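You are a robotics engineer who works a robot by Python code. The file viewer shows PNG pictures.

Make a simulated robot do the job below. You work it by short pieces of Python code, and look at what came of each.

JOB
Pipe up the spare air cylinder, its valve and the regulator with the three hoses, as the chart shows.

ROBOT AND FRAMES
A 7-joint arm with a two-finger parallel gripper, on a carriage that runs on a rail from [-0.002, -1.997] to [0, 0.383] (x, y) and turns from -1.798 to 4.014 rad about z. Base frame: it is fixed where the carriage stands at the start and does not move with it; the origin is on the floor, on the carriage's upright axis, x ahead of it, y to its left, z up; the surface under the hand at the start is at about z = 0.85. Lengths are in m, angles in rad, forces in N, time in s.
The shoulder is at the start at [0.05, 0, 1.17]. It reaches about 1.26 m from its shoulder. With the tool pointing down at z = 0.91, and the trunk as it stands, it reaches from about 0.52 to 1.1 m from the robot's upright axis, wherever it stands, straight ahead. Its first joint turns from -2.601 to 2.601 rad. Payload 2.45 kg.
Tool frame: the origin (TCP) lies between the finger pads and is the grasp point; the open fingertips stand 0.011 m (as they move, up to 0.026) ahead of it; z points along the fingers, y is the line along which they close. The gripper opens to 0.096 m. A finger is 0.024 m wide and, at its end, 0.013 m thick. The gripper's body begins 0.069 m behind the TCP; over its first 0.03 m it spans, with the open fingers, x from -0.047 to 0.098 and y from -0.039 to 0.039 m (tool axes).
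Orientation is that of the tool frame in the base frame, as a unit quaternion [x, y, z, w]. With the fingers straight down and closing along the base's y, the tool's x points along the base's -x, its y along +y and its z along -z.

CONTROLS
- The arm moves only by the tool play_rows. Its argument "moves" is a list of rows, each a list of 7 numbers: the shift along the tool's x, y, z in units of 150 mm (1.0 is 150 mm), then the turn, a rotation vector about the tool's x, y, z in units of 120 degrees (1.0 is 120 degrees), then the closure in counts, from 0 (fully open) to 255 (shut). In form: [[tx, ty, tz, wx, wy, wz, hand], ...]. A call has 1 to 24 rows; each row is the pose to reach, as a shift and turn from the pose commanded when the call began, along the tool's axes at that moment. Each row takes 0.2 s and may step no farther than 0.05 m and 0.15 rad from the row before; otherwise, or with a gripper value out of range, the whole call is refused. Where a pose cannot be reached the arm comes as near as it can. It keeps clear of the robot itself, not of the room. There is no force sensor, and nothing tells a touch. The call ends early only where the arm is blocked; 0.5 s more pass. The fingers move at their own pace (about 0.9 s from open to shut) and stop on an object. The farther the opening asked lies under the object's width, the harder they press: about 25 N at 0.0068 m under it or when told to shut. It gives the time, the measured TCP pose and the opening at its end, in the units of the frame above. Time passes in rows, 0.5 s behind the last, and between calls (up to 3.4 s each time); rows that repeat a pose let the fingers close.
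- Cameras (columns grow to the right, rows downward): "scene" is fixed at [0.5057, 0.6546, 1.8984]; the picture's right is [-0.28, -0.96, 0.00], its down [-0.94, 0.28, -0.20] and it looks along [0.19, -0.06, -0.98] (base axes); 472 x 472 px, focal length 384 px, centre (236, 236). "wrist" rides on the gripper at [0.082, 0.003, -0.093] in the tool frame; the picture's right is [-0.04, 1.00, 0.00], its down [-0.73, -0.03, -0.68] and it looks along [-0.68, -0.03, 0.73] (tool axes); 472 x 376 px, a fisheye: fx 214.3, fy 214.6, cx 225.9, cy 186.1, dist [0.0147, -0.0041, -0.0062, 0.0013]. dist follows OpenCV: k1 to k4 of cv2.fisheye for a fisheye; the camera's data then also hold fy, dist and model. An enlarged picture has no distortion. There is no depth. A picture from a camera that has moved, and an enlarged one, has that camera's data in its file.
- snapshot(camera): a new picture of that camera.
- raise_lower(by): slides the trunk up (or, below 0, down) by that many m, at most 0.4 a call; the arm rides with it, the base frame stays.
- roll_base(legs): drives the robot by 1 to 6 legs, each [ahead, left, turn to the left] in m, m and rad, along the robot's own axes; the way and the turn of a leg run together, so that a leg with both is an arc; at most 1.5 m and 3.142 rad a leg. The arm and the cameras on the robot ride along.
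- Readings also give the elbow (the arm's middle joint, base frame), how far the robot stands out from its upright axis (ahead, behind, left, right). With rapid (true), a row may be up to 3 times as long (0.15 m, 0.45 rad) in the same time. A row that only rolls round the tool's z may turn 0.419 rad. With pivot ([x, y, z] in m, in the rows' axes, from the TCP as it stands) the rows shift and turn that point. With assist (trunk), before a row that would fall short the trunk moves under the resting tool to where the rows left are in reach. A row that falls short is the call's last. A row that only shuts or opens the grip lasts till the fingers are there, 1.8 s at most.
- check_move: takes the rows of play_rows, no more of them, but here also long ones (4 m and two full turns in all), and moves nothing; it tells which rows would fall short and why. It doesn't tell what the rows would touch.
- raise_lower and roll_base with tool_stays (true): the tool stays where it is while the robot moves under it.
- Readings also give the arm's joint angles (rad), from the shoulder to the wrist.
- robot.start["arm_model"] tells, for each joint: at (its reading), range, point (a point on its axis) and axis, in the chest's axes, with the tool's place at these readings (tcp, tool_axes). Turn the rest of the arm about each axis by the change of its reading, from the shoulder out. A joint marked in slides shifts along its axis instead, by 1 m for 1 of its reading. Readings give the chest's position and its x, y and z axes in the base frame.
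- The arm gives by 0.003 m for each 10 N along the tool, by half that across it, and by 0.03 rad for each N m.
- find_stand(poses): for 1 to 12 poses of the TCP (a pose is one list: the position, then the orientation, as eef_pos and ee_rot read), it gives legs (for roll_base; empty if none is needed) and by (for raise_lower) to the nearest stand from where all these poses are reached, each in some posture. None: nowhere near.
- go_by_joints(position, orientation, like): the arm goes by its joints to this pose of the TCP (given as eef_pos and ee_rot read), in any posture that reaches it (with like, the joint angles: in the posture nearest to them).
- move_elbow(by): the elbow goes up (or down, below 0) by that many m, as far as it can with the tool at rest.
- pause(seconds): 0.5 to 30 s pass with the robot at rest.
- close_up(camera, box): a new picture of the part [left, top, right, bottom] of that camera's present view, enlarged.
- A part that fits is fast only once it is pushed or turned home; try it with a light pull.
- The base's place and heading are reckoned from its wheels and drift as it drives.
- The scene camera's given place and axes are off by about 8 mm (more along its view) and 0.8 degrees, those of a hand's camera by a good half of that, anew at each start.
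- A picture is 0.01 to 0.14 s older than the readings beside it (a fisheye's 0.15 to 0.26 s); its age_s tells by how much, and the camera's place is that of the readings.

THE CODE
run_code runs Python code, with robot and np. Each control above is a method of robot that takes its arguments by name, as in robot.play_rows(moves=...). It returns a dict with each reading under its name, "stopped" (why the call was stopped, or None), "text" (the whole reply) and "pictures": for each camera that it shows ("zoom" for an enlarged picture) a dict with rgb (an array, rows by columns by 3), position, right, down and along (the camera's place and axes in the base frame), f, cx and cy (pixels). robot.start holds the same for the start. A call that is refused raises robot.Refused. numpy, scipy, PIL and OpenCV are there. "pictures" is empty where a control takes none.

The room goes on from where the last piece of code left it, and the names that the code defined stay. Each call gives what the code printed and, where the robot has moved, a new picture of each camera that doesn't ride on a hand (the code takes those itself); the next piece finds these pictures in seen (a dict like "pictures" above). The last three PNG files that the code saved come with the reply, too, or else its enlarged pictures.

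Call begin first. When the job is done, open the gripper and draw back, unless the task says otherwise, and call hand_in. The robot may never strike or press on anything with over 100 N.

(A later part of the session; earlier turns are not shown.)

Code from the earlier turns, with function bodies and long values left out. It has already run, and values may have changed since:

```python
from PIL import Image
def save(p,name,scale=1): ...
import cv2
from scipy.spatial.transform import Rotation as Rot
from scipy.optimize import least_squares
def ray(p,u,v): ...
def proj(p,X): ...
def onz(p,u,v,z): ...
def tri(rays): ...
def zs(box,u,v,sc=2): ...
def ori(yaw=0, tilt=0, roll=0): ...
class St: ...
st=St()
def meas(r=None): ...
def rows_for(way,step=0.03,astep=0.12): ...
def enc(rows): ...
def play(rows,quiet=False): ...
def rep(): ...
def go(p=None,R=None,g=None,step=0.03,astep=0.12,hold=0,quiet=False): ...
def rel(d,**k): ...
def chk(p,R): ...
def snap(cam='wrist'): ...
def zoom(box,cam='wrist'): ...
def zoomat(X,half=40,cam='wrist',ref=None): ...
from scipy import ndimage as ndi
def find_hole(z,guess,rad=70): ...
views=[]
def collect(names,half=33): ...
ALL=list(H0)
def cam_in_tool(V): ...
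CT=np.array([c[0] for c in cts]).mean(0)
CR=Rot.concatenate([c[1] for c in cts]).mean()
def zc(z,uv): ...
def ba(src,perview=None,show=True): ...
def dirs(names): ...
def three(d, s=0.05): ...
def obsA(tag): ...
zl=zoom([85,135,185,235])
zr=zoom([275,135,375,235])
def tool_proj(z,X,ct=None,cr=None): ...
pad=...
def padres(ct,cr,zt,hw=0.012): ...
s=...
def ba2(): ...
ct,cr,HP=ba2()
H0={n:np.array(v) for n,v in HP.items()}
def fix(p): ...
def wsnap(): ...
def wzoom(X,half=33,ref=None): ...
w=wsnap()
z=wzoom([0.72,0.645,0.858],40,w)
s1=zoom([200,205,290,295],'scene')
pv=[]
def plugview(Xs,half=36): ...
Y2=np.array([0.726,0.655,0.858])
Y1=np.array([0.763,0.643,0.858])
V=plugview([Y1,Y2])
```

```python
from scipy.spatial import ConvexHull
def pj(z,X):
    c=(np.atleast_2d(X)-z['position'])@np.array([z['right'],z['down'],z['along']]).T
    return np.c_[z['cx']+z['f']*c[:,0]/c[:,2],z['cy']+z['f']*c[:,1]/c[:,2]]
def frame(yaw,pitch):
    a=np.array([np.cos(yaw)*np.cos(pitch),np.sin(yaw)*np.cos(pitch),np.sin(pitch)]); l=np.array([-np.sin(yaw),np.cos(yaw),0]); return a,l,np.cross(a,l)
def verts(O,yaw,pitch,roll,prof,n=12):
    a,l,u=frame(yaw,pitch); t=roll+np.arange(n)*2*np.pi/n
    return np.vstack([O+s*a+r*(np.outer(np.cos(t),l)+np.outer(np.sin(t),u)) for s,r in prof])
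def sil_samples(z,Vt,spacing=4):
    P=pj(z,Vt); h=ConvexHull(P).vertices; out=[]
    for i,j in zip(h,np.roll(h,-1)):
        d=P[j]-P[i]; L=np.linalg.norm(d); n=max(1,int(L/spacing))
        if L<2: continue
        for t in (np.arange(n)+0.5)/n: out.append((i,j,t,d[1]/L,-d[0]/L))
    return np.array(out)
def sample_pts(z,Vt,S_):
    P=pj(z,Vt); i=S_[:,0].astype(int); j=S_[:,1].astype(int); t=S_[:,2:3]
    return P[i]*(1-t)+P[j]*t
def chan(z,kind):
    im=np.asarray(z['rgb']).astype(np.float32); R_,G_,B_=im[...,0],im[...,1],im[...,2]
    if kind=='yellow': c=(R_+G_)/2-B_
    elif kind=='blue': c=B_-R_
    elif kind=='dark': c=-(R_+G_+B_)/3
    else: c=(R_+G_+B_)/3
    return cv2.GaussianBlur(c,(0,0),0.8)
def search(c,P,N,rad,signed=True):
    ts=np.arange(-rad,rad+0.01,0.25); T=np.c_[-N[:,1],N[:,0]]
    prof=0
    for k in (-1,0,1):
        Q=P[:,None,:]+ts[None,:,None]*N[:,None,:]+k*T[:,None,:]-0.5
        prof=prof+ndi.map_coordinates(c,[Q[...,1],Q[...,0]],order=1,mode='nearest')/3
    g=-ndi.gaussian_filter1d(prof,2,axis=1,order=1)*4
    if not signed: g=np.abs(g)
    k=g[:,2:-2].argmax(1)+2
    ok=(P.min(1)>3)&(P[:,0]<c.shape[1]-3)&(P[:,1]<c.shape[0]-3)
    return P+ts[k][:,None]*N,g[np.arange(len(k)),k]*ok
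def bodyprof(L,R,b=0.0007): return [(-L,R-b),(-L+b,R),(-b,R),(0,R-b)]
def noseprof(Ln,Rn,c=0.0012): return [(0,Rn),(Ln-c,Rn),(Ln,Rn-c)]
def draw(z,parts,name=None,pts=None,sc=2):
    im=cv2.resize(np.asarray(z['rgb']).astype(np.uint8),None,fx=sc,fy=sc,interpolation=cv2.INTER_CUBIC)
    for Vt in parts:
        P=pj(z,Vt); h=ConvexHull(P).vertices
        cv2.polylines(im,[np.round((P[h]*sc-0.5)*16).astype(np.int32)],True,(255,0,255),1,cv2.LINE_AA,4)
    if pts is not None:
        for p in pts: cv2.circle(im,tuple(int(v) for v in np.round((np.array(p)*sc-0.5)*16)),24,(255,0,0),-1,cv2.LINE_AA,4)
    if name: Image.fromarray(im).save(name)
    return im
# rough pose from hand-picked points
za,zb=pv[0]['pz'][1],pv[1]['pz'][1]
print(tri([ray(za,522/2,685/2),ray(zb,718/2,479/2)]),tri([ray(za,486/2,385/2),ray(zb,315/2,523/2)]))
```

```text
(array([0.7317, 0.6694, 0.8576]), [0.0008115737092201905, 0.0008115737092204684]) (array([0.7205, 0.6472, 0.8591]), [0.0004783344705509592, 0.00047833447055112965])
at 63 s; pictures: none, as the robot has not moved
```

```python
def shifted(z,d):
    q=dict(z); q['position']=z['position']+d; return q
def fit_dims():
    # x: plug2 O,yaw,pitch,roll ; plug1 O,yaw,pitch,roll ; L,R,b ; shift of view 0
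    x=np.array([0.7325,0.671,0.858,np.radians(61),0,0, 0.770,0.660,0.858,np.radians(63),0,0, 0.028,0.008,0.0007, 0,0,0])
    zz=[(0,1,pv[0]['pz'][1]),(1,1,pv[1]['pz'][1]),(0,0,pv[0]['pz'][0]),(1,0,pv[1]['pz'][0])]
    def model(x,v,k,z):
        o=0 if k==1 else 6
        return (shifted(z,x[15:18]) if v==0 else z),verts(x[o:o+3],x[o+3],x[o+4],x[o+5],bodyprof(*x[12:15]))
    for rad in (40,25,15,8,4,3,3):
        data=[]
        for v,k,z in zz:
            z2,Vt=model(x,v,k,z); S_=sil_samples(z2,Vt); Q,g=search(chan(z,'yellow'),sample_pts(z2,Vt,S_),S_[:,3:5],rad)
            m=g>12; data.append((S_[m],Q[m]))
        def res(x):
            out=[]
            for (v,k,z),(S_,Q) in zip(zz,data):
                z2,Vt=model(x,v,k,z); out.append(((sample_pts(z2,Vt,S_)-Q)*S_[:,3:5]).sum(1))
            return np.concatenate(out+[x[15:18]/0.001,[(x[14]-0.0007)/0.0003]])
        s=least_squares(res,x,loss='cauchy',f_scale=max(0.5,rad/6),x_scale=[0.001]*3+[0.02]*2+[0.1]+[0.001]*3+[0.02]*2+[0.1]+[0.001]*6); x=s.x
    print(x[:3],np.degrees(x[3:6]),x[6:9],np.degrees(x[9:12]),x[12:15]*1000,x[15:]*1000,np.median(np.abs(s.fun)))
    ims=[]
    for v,k,z in zz:
        z2,Vt=model(x,v,k,z); o=0 if k==1 else 6
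        ims.append(draw(z2,[Vt,verts(x[o:o+3],x[o+3],x[o+4],x[o+5],noseprof(x[12]/2,x[13]/2))]))
    Image.fromarray(np.hstack(ims[:2])).save('a.png'); Image.fromarray(np.hstack(ims[2:])).save('b.png')
    return x
xd=fit_dims()
```

```text
[0.7334 0.6691 0.8548] [64.2866 -0.1356  5.2497] [0.7668 0.6525 0.8557] [65.7699  2.867  -8.0795] [25.1958  6.7268  0.5823] [ 2.6315 -0.0032 -4.5841] 0.19647804520999906
at 63 s; pictures: a.png, b.png
```

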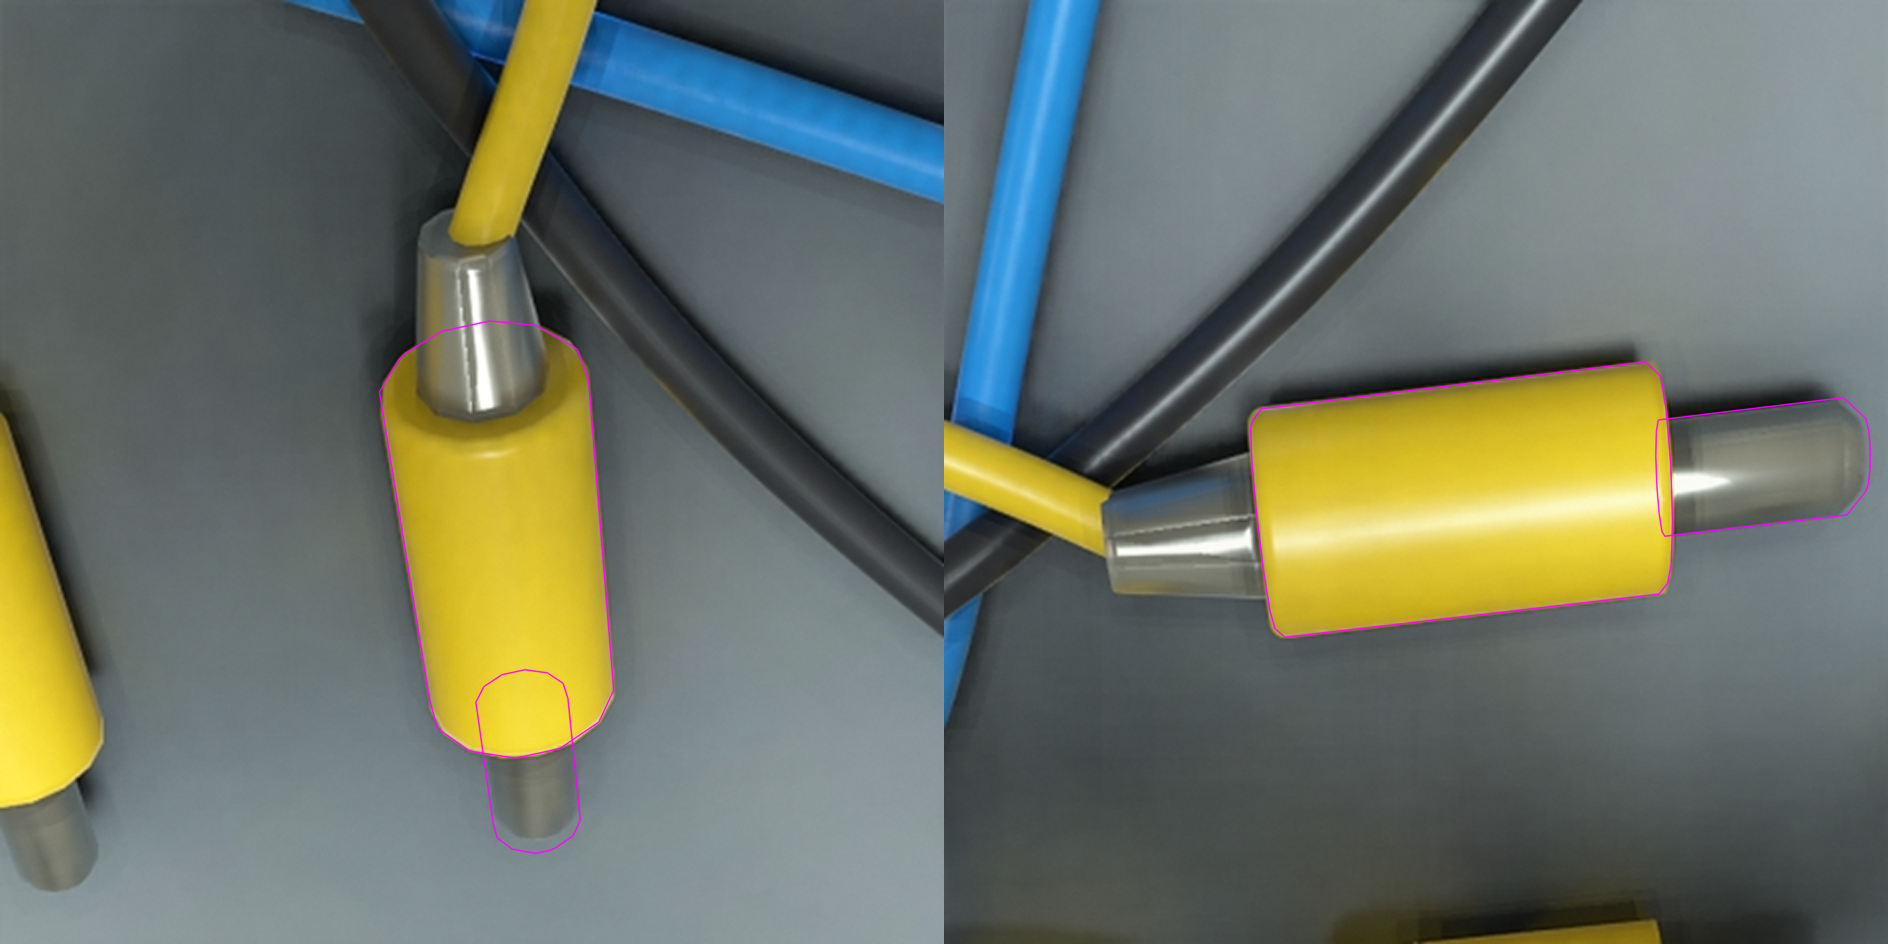

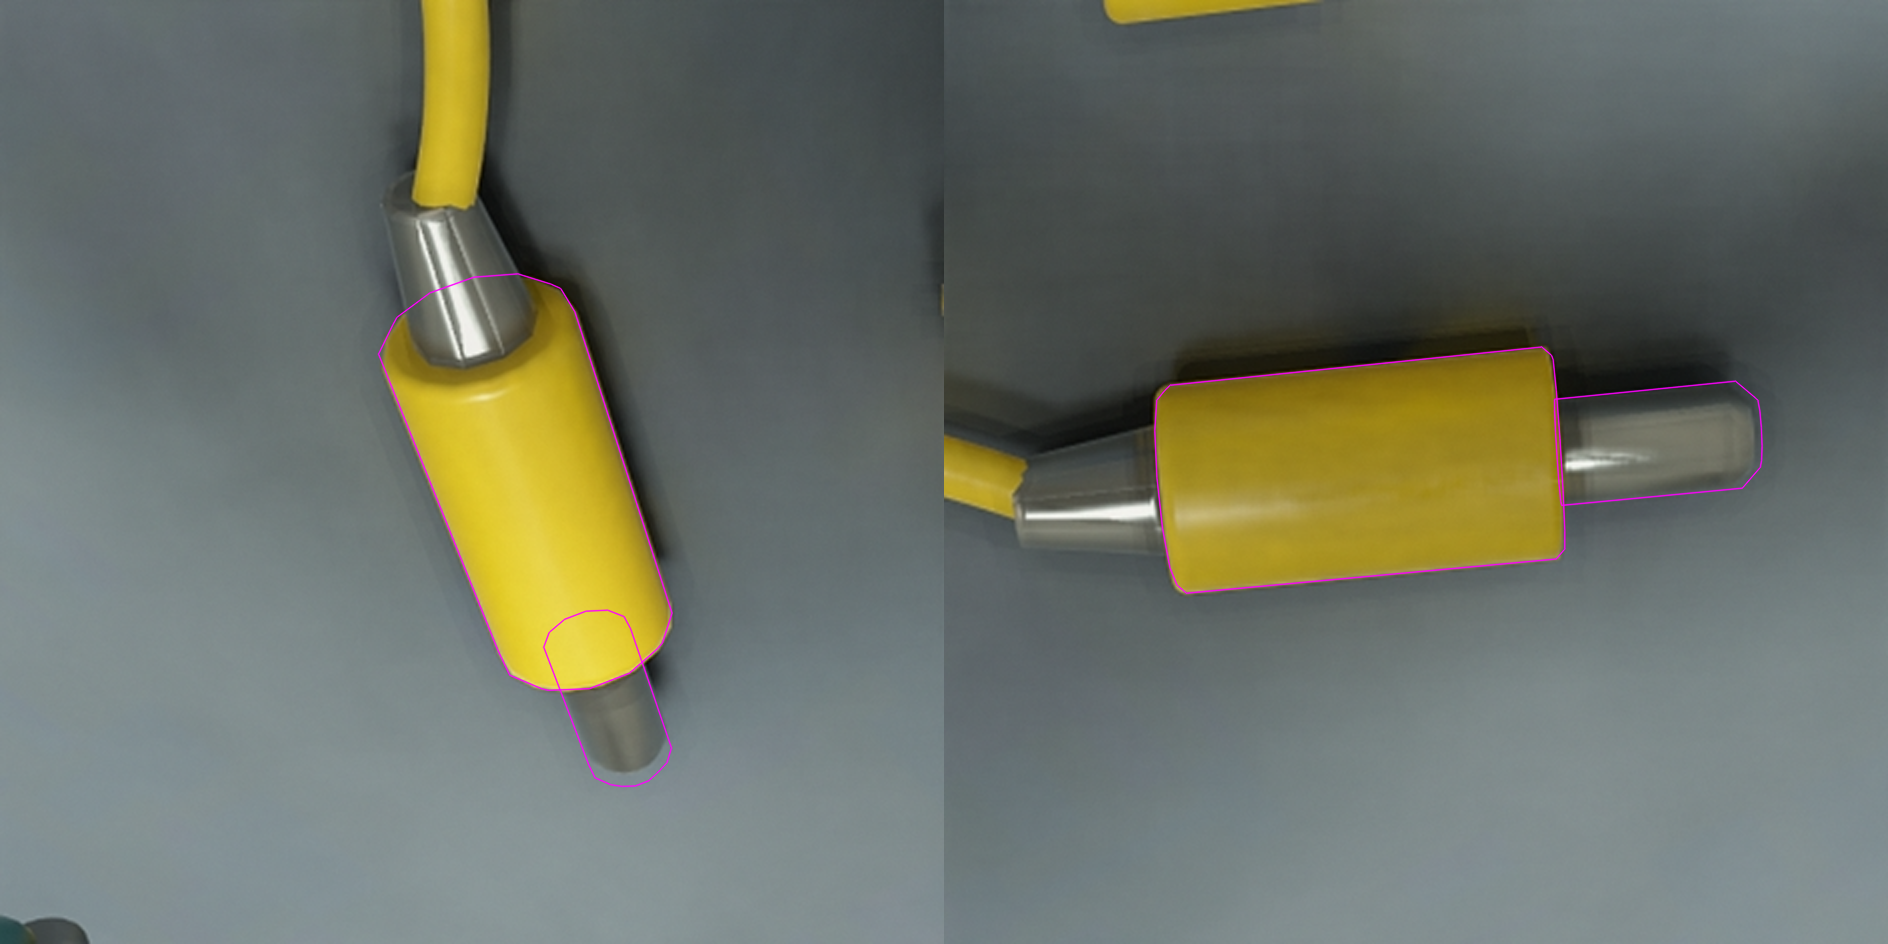

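```python
Y2=np.array([0.728,0.658,0.856]); Y1=np.array([0.762,0.641,0.856])
pv2=[]
for p,o in [([0.77,0.60,0.95],(0,5)),([0.70,0.60,1.0],(0,0)),([0.79,0.63,0.96],(-22,0)),([0.77,0.545,0.96],(25,5))]:
    go(p,ori(*o),hold=2); V=plugview([Y1,Y2],33); pv2.append(V)
Image.fromarray(np.vstack([np.hstack([V['pz'][k]['rgb'] for V in pv2]) for k in (0,1)]).astype(np.uint8)).save('a.png')
```

```text
t 64.5 pos [0.7695 0.6006 0.9508] err mm [-0.5  0.6  0.8] rot err deg [0.22 0.07 0.24] w 0.0962 q [-0.349, 1.566, 0.143, 0.138, -0.024, -1.484, 0.333]
{'P': (array([238.1, 200.2]), array([21.1, 26.9])), 'A': (array([237.9, 202.1]), array([21. , 26.9])), 'B': (array([235.6, 201.1]), array([18.1, 25.4]))}
t 65.5 pos [0.7003 0.6035 0.9984] err mm [ 0.3  3.5 -1.6] rot err deg [-0.11 -0.23  0.11] w 0.0962 q [-0.377, 1.637, 0.12, 0.115, -0.002, -1.634, 0.361]
{'P': (array([216.2, 197.6]), array([15.3, 19.7])), 'A': (array([217.7, 200.3]), array([15.3, 19.8])), 'B': (array([219.1, 198.1]), array([14. , 19.4]))}
t 67.1 pos [0.7922 0.6307 0.9591] err mm [ 2.2  0.7 -0.9] rot err deg [-0.2   0.16 -0.01] w 0.0962 q [-0.368, 1.578, 0.168, 0.162, -0.002, -1.581, 0.738]
{'P': (array([213.5, 199.4]), array([19.3, 28.8])), 'A': (array([215.2, 201.8]), array([17., 27.])), 'B': (array([220.7, 202.5]), array([13.4, 24.3]))}
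t 69.1 pos [0.7702 0.5457 0.9579] err mm [ 0.2  0.7 -2.1] rot err deg [ 0.05 -0.04  0.43] w 0.0962 q [-0.265, 1.576, 0.134, 0.131, 0.016, -1.491, -0.188]
{'P': (array([237.1, 198.3]), array([16.3, 24.1])), 'A': (array([238.8, 199.8]), array([19.2, 25.9])), 'B': (array([236.6, 200.3]), array([20.1, 27. ]))}
at 69 s; pictures: scene, a.png
```

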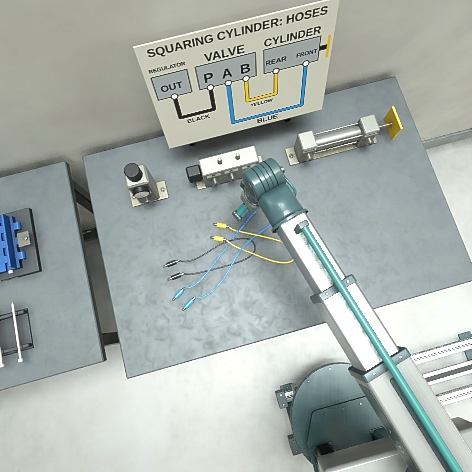

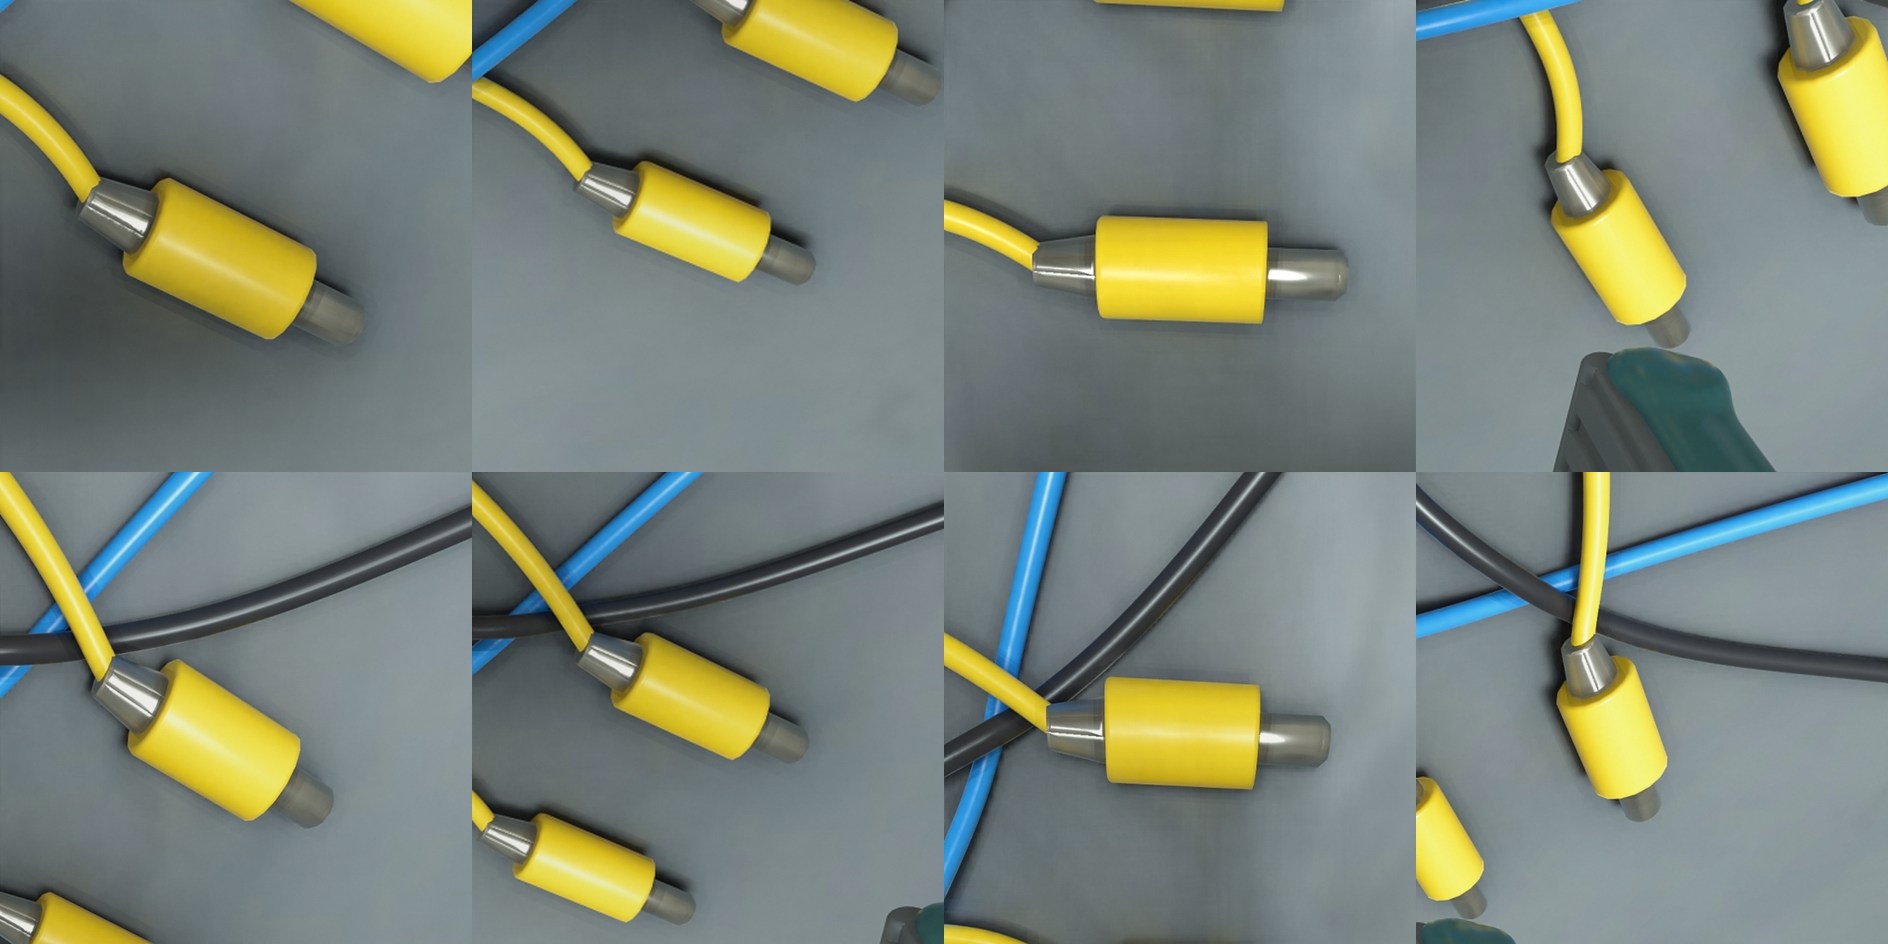

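```python
HA=np.array([0.8695,0.5761,0.9006]); ey=np.array([0.006,1,0]); ey/=np.linalg.norm(ey)
H0['A']=HA; H0['P']=HA+0.05*ey; H0['B']=HA-0.05*ey
def moved(z,d,w):
    # picture z with the camera pose of w, moved by d (shift, rotvec)
    q=dict(z); M=Rot.from_rotvec(d[3:]).as_matrix()
    q['position']=w['position']+d[:3]
    for k in ('right','down','along'): q[k]=M@w[k]
    return q
def fit_dims2(VV):
    nv=len(VV); ws=[fix(V['w']) for V in VV]
    x=np.concatenate([xd[:15],np.zeros(6*nv)]); x[12:14]=[0.026,0.007]
    zz=[(v,k,V['pz'][k]) for v,V in enumerate(VV) for k in (0,1)]
    def model(x,v,k,z):
        o=0 if k==1 else 6
        return moved(z,x[15+6*v:21+6*v],ws[v]),verts(x[o:o+3],x[o+3],x[o+4],x[o+5],bodyprof(*x[12:15]))
    for rad in (60,40,25,15,8,4,3,3):
        data=[]
        for v,k,z in zz:
            z2,Vt=model(x,v,k,z); S_=sil_samples(z2,Vt,6); Q,g=search(chan(z,'yellow'),sample_pts(z2,Vt,S_),S_[:,3:5],rad)
            m=g>12; data.append((S_[m],Q[m]))
        def res(x):
            out=[]
            for (v,k,z),(S_,Q) in zip(zz,data):
                z2,Vt=model(x,v,k,z); out.append(((sample_pts(z2,Vt,S_)-Q)*S_[:,3:5]).sum(1))
            for v,V in enumerate(VV):
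                d=x[15+6*v:21+6*v]; out+=[d[:3]/0.006,d[3:]/0.006]
                for n,ob in V['obs'].items():
                    e=pj(moved(V['z'][n],d,ws[v]),H0[n])[0]-ob[0]; out+=[e]*12
            return np.concatenate(out+[[(x[14]-0.0007)/0.0003]])
        s=least_squares(res,x,loss='soft_l1',f_scale=max(0.4,rad/6),x_scale=[0.001]*3+[0.02]*2+[0.1]+[0.001]*3+[0.02]*2+[0.1]+[0.001]*3+([0.001]*3+[0.005]*3)*nv,max_nfev=25); x=s.x
    print(x[:3],np.degrees(x[3:6]),x[6:9],np.degrees(x[9:12]),x[12:15]*1000,np.median(np.abs(s.fun)))
    print((x[15:].reshape(-1,6)*[1000,1000,1000,57.3,57.3,57.3]).round(2))
    ims=[]
    for v,k,z in zz:
        z2,Vt=model(x,v,k,z); o=0 if k==1 else 6
        ims.append(draw(z2,[Vt,verts(x[o:o+3],x[o+3],x[o+4],x[o+5],noseprof(x[12]*12/26,x[13]/2))]))
    for v,V in enumerate(VV):
        print([(pj(moved(V['z'][n],x[15+6*v:21+6*v],ws[v]),H0[n])[0]-ob[0]).round(2) for n,ob in V['obs'].items()])
    Image.fromarray(np.hstack([ims[0],ims[4]])).save('a.png'); Image.fromarray(np.hstack([ims[6],ims[9]])).save('b.png')
    return x,ws
xd2,ws2=fit_dims2(pv2+pv[:2])
```

```text
[0.7354 0.6699 0.8538] [63.4205 -1.9826  3.5186] [0.7704 0.6524 0.8537] [64.1253  0.5708 -8.88  ] [25.9395  6.947   0.2977] 0.18939015038787943
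[[ 2.   -2.04 -1.02  0.31 -0.04  0.03]
 [ 5.06 -0.27 -3.48  0.29 -0.74 -0.02]
 [ 1.62  0.41 -0.08  0.05  0.13 -0.03]
 [ 1.19 -1.68 -0.77  0.57 -0.22 -0.38]
 [ 2.25 -2.1   0.66  0.09  0.6  -1.04]
 [ 0.5   1.46  3.68 -0.07  0.01 -0.1 ]]
[array([-0.07,  0.07]), array([-0.19, -0.22]), array([0.16, 0.19])]
[array([0.08, 0.1 ]), array([ 0.02, -0.09]), array([-0.04, -0.02])]
[array([-0.17, -0.07]), array([0.26, 0.19]), array([-0.11, -0.11])]
[array([-0.02, -0.  ]), array([0.26, 0.1 ]), array([-0.15, -0.13])]
[array([-0.02, -0.02])]
[array([ 0.08, -0.01])]
at 69 s; pictures: a.png, b.png
```

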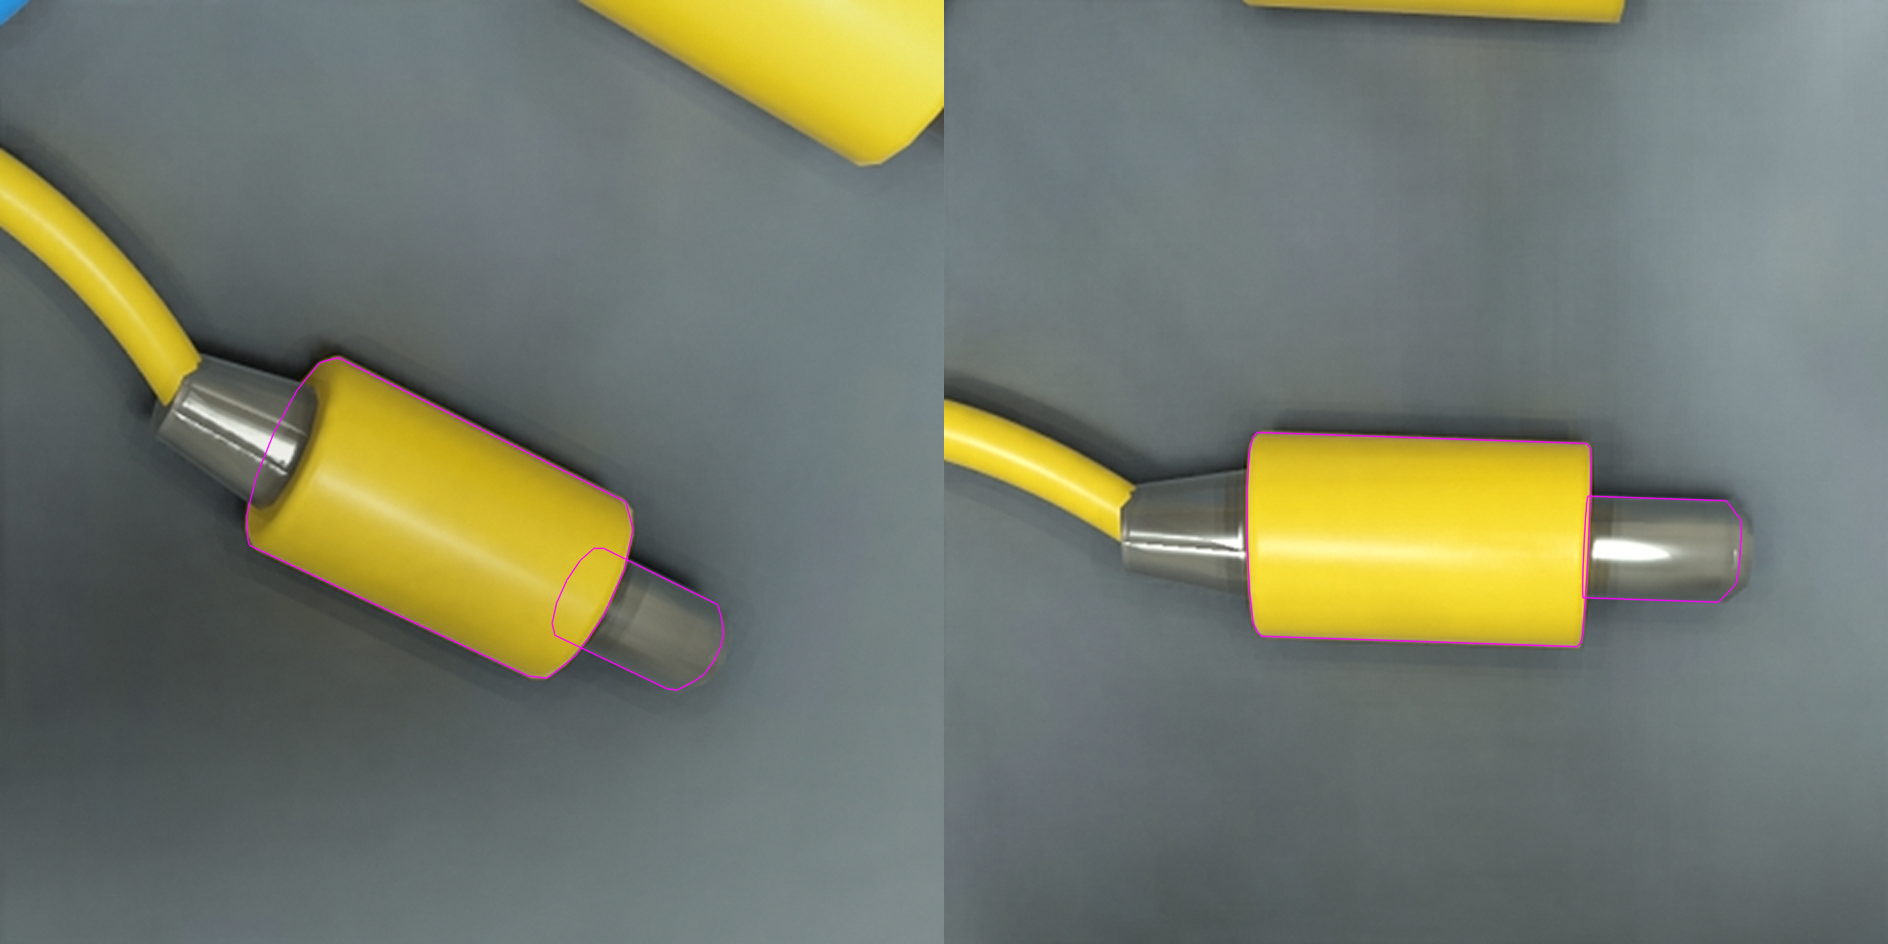

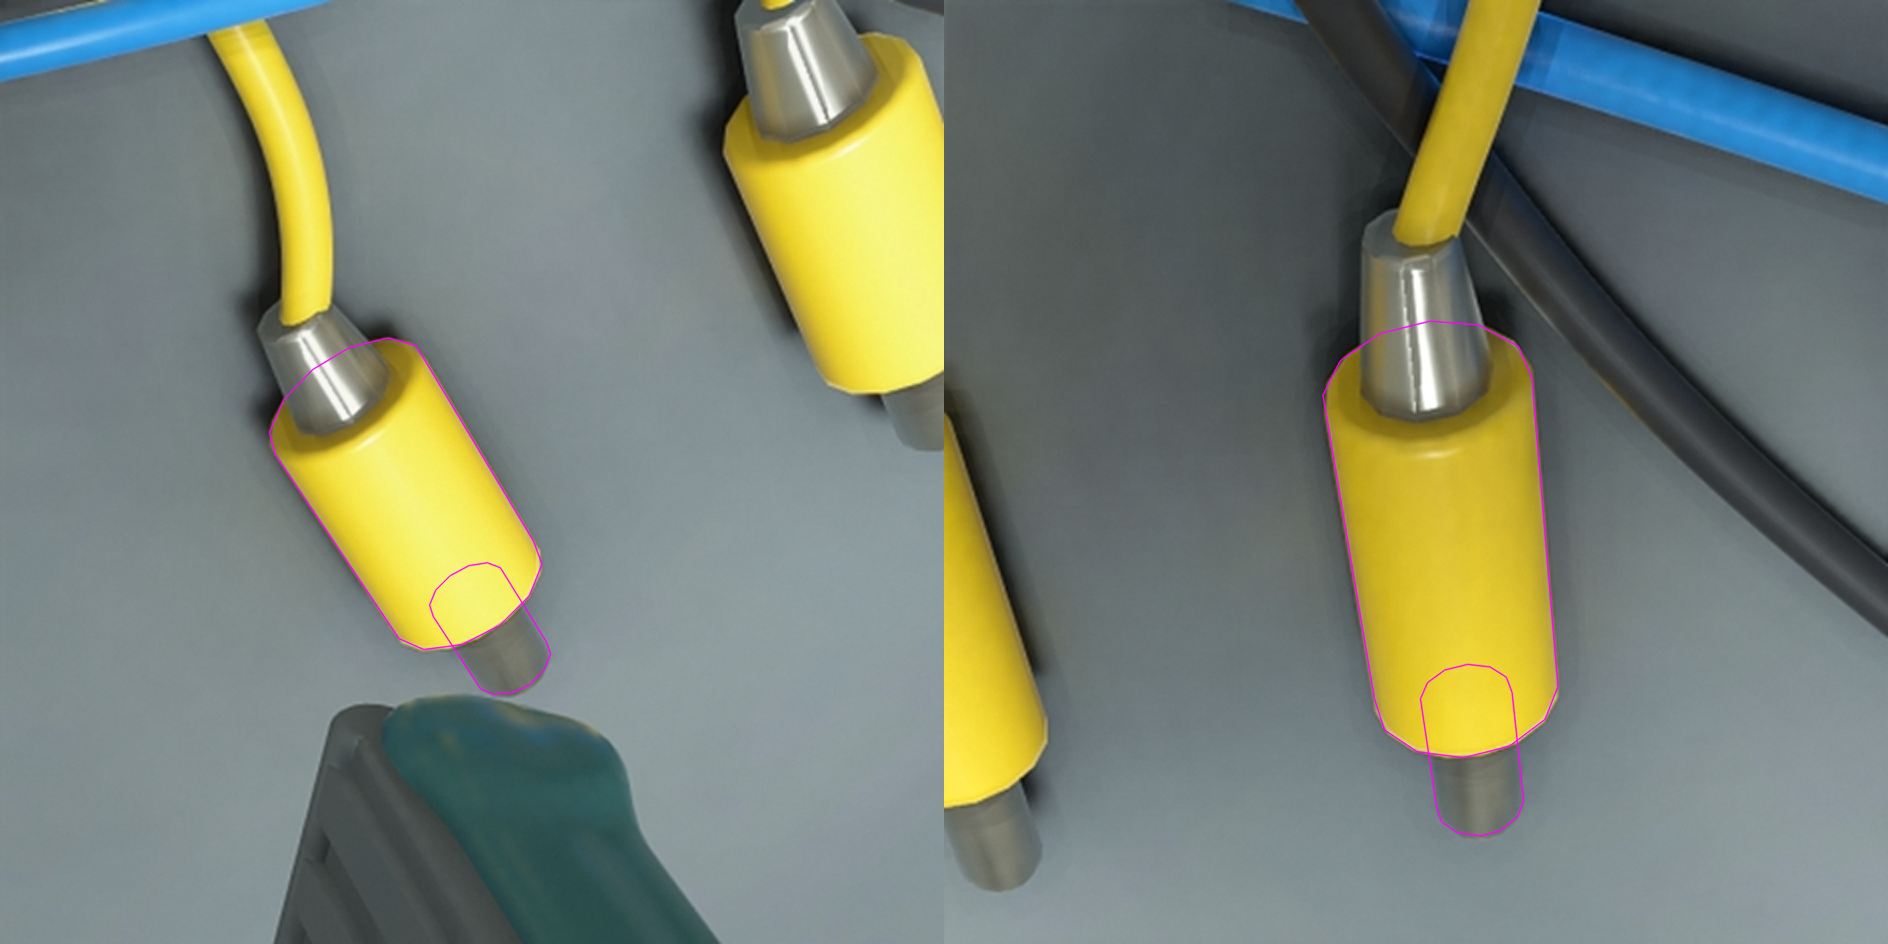

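```python
w=fix(pv[1]['w'])
cross=[onz(w,u/2,v/2,0.851) for u,v in [(283,175),(355,277),(247,290),(262,243),(215,178),(305,48)]]
print(np.array(cross))
go([0.72,0.60,0.93],ori(0,10)); go([0.68,0.575,0.89],ori(-10,20),hold=2)
w=wsnap(); save(w,'a.png',2)
zs_=[wzoom(X,20,w) for X in cross]
Image.fromarray(np.vstack([np.hstack([z['rgb'] for z in zs_[:3]]),np.hstack([z['rgb'] for z in zs_[3:]])]).astype(np.uint8)).save('b.png')
```

```text
[[0.6829 0.6025 0.851 ]
 [0.7343 0.5973 0.851 ]
 [0.7103 0.552  0.851 ]
 [0.6986 0.575  0.851 ]
 [0.6649 0.5792 0.851 ]
 [0.6511 0.6392 0.851 ]]
t 70.5 pos [0.7187 0.6019 0.9294] err mm [-1.3  1.9 -0.6] rot err deg [-0.21  0.13 -0.25] w 0.0962 q [-0.382, 1.531, 0.112, 0.106, -0.065, -1.372, 0.38]
t 71.8 pos [0.6796 0.5757 0.8896] err mm [-0.4  0.7 -0.4] rot err deg [-0.09  0.01 -0.04] w 0.0962 q [-0.408, 1.445, 0.077, 0.072, -0.204, -1.155, 0.625]
at 72 s; pictures: scene, a.png, b.png
```

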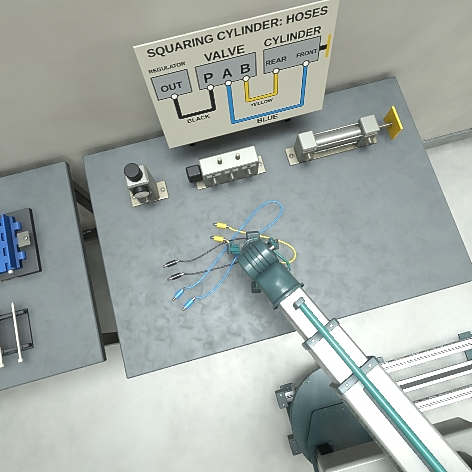

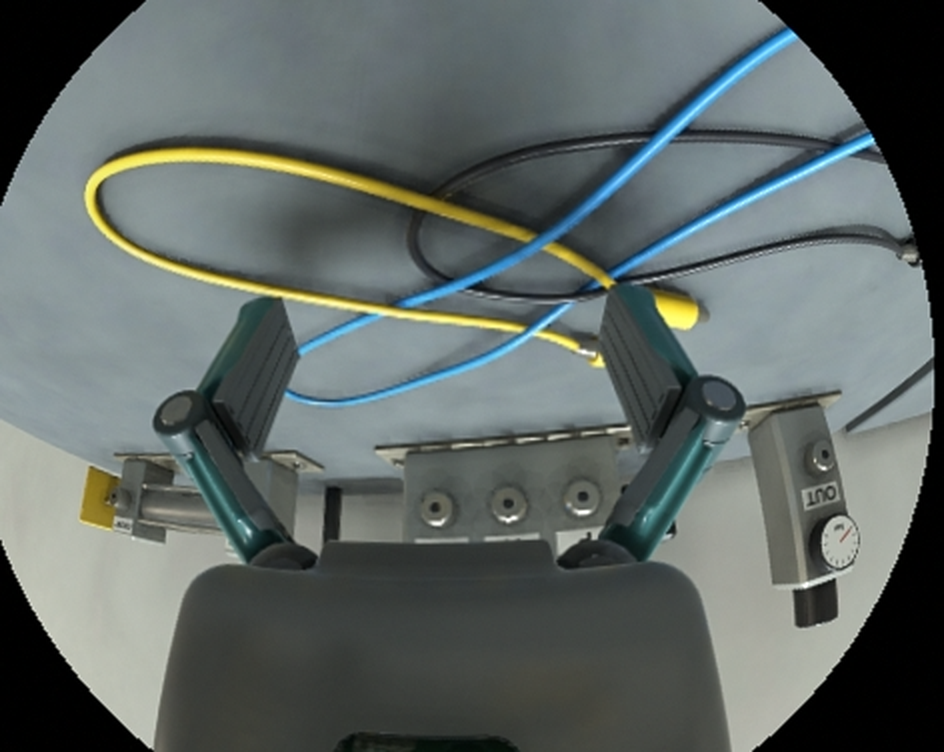

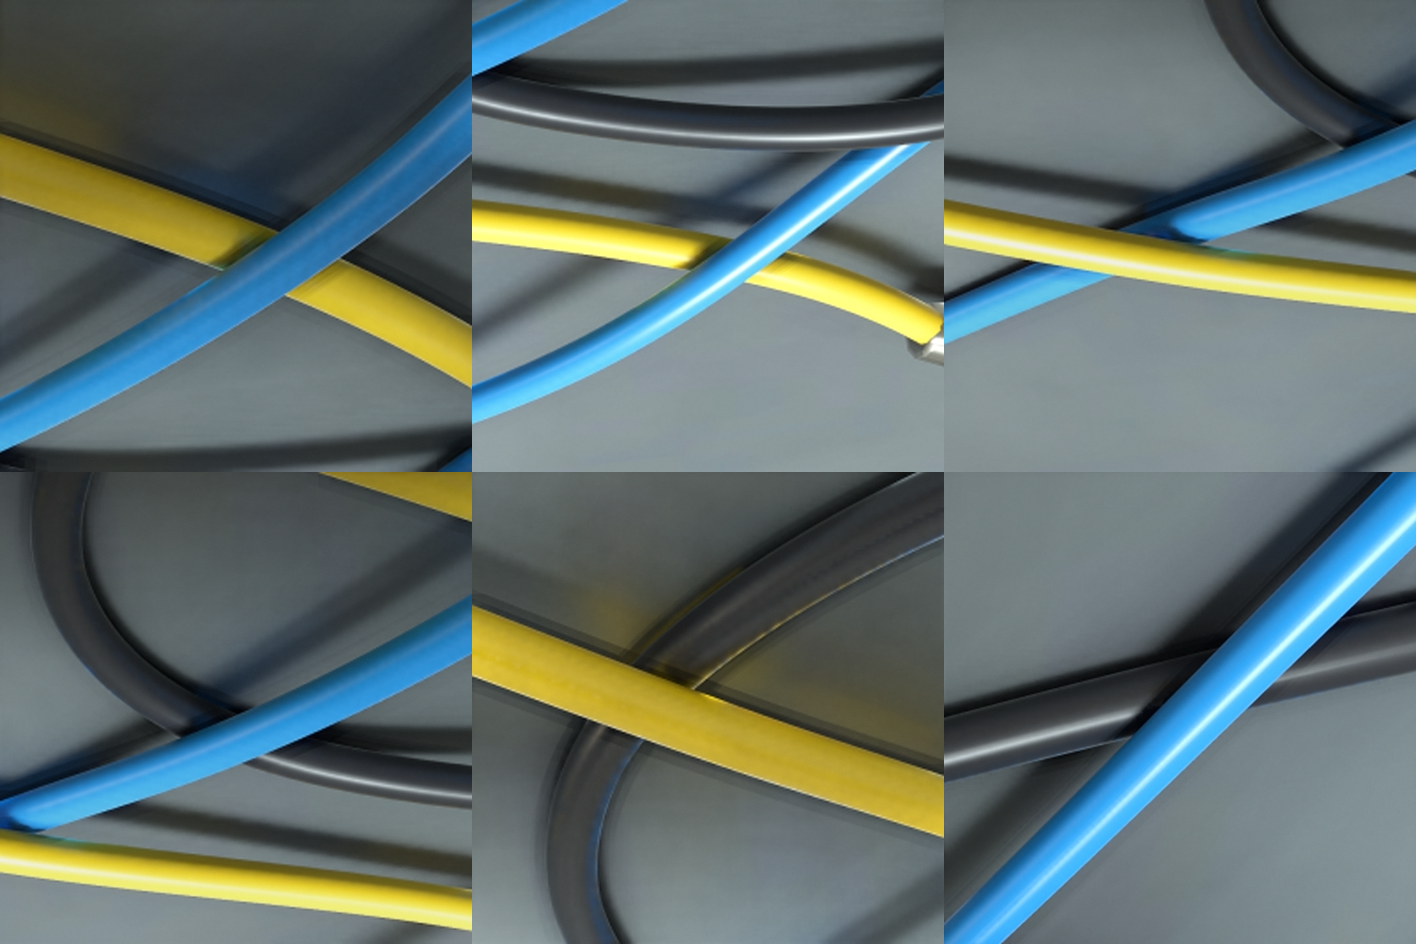

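```python
PL,PR,PB=0.02594,0.00695,0.0003
BODY=bodyprof(PL,PR,PB); NOSE=noseprof(0.0128,0.0035,0.0014)
TILT=12
def tcp_for(O,yaw,tilt=TILT,s=-0.016,zt=0.021):
    R=ori(yaw,tilt); a,_,_=frame(np.radians(yaw),0)
    return np.array(O)+s*a-R.apply([0,0,zt]),R
p,R=tcp_for(xd2[6:9],64.1)
print(p)
go([0.70,0.59,0.94],ori(0,12),g=180)
go(p+[0,0,0.035],R,hold=2)
w=wsnap(); save(w,'a.png',2)
z=fix(zoom([185,110,275,200])); save(z,'b.png',2); print(z['f'],z['cx'],z['cy'])
hw=st.last['grip_width']/2
for y in (-hw,hw):
    for x in (0.0118,-0.0118): print(x,y,tool_proj(z,[x,y,0.025],ct,cr)*2)
```

```text
[0.7615 0.6341 0.8742]
t 72.7 pos [0.6988 0.5932 0.9386] err mm [-1.2  3.2 -1.4] rot err deg [-0.14 -0.06  0.22] w 0.0276 q [-0.387, 1.541, 0.096, 0.093, -0.08, -1.346, 0.38]
t 75.2 pos [0.7626 0.6349 0.9099] err mm [1.1278 0.8301 0.6796] rot err deg [-0.11  0.28  0.04] w 0.0276 q [-0.346, 1.506, 0.14, 0.136, 0.152, -1.363, -0.808]
1061.7 213.4 400.5
0.0118 -0.0138 [157.8831 254.8831]
-0.0118 -0.0138 [202.1451 574.5568]
0.0118 0.0138 [619.4631 237.4811]
-0.0118 0.0138 [612.5327 560.8292]
at 75 s; pictures: scene, a.png, b.png
```

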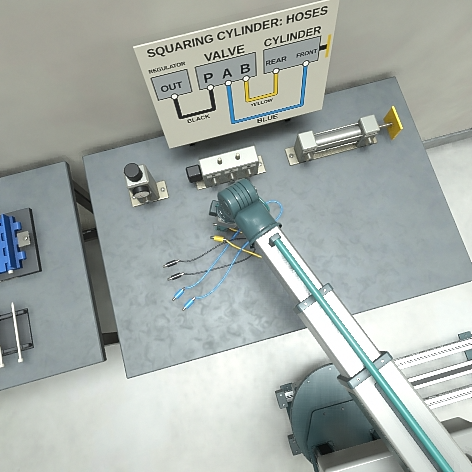

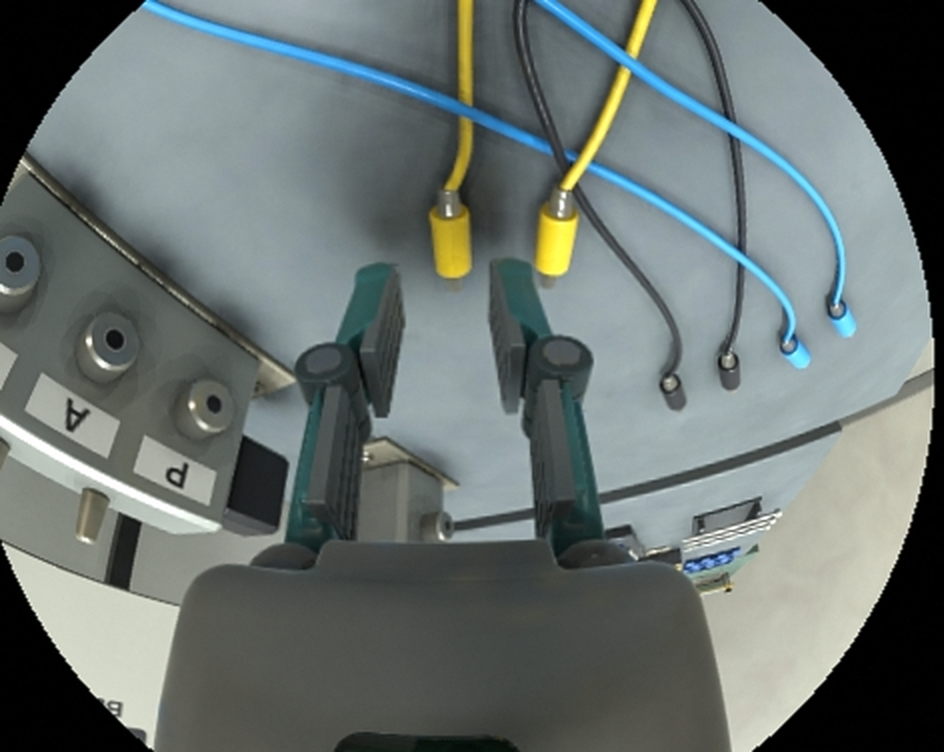

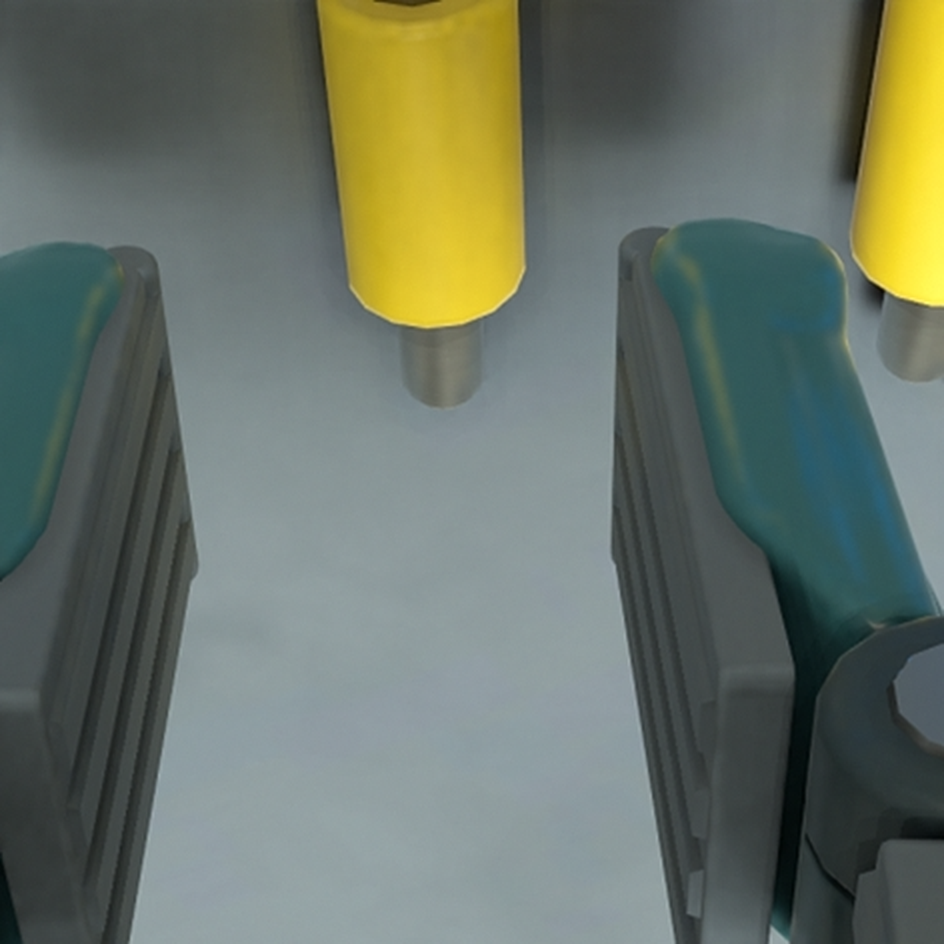

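```python
def fit_plug(z,x0,kind,rads=(40,25,15,8,4,3),thr=10,psig=3.0,name=None,maskfn=None,verbose=True):
    c=chan(z,kind); x=np.array(x0,float); p0=x[4]
    XS=[0.001]*3+[0.02]*2+[0.1]
    def run(x,rads):
        for rad in rads:
            Vt=verts(x[:3],*x[3:6],BODY); S_=sil_samples(z,Vt,3); P=sample_pts(z,Vt,S_); Q,g=search(c,P,S_[:,3:5],rad)
            m=g>thr
            if maskfn is not None: m&=maskfn(P,x)
            S_,Q=S_[m],Q[m]
            f=lambda x:np.concatenate([((sample_pts(z,verts(x[:3],*x[3:6],BODY),S_)-Q)*S_[:,3:5]).sum(1),[(x[4]-p0)/np.radians(psig)*max(0.5,rad/3)]])
            s=least_squares(f,x,loss='cauchy',f_scale=max(0.5,rad/5),x_scale=XS,max_nfev=30); x=s.x
        return x,np.mean(np.minimum(s.fun**2,1.0)),Q
    x,_,_=run(x,rads[:-2])
    cands=[run(np.r_[x[:5],np.radians(r)],(5,)+tuple(rads[-2:])) for r in (0,7.5,15,22.5)]
    x,e,Q=min(cands,key=lambda t:t[1])
    if verbose: print('plug',x[:3],np.degrees(x[3:6]).round(1),'err',round(e,3),'n',len(Q))
    if name: draw(z,[verts(x[:3],*x[3:6],BODY),verts(x[:3],*x[3:6],NOSE)],name,pts=Q[::3])
    return x
def in_tool(z,x):
    pt,Rt=z['tool']; a,_,_=frame(x[3],x[4])
    return Rt.inv().apply(x[:3]-pt),Rt.inv().apply(a)
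def look_plug(x0,kind,name='a.png',half=40,**k):
    a,_,_=frame(x0[3],x0[4]); z=wzoom(np.array(x0[:3])-0.010*a,half)
    x=fit_plug(z,x0,kind,name=name,**k); return z,x
def grasp_err(z,x,s=-0.016,zt=0.0215):
    # shift (base) that brings the grasp point of the fingers onto the plug's axis
    pt,Rt=z['tool']; a,_,_=frame(x[3],x[4])
    return (x[:3]+s*a)-(pt+Rt.apply([0,0,zt]))
z,x=look_plug(xd2[6:12]*[1,1,1,1,0,1],'yellow')
e=grasp_err(z,x); print('to go mm',e*1000)
go(st.p+e+[0,0,0.010],ori(np.degrees(x[3]),TILT),step=0.012,hold=1)
z,x=look_plug(x,'yellow','b.png'); e=grasp_err(z,x); print('to go mm',e*1000)
```

```text
plug [0.7689 0.6536 0.854 ] [65.2 -2.4 11.3] err 0.084 n 159
to go mm [ -2.2699  -0.1047 -33.8086]
t 76.1 pos [0.7598 0.6373 0.8854] err mm [ 0.5977  3.3348 -0.0118] rot err deg [-0.23 -0.14  0.02] w 0.0276 q [-0.347, 1.471, 0.138, 0.134, 0.15, -1.326, -0.831]
plug [0.7682 0.6562 0.8506] [64.1  1.4  1.1] err 0.139 n 179
to go mm [  0.0085   0.497  -14.2401]
at 76 s; pictures: scene, a.png, b.png
```

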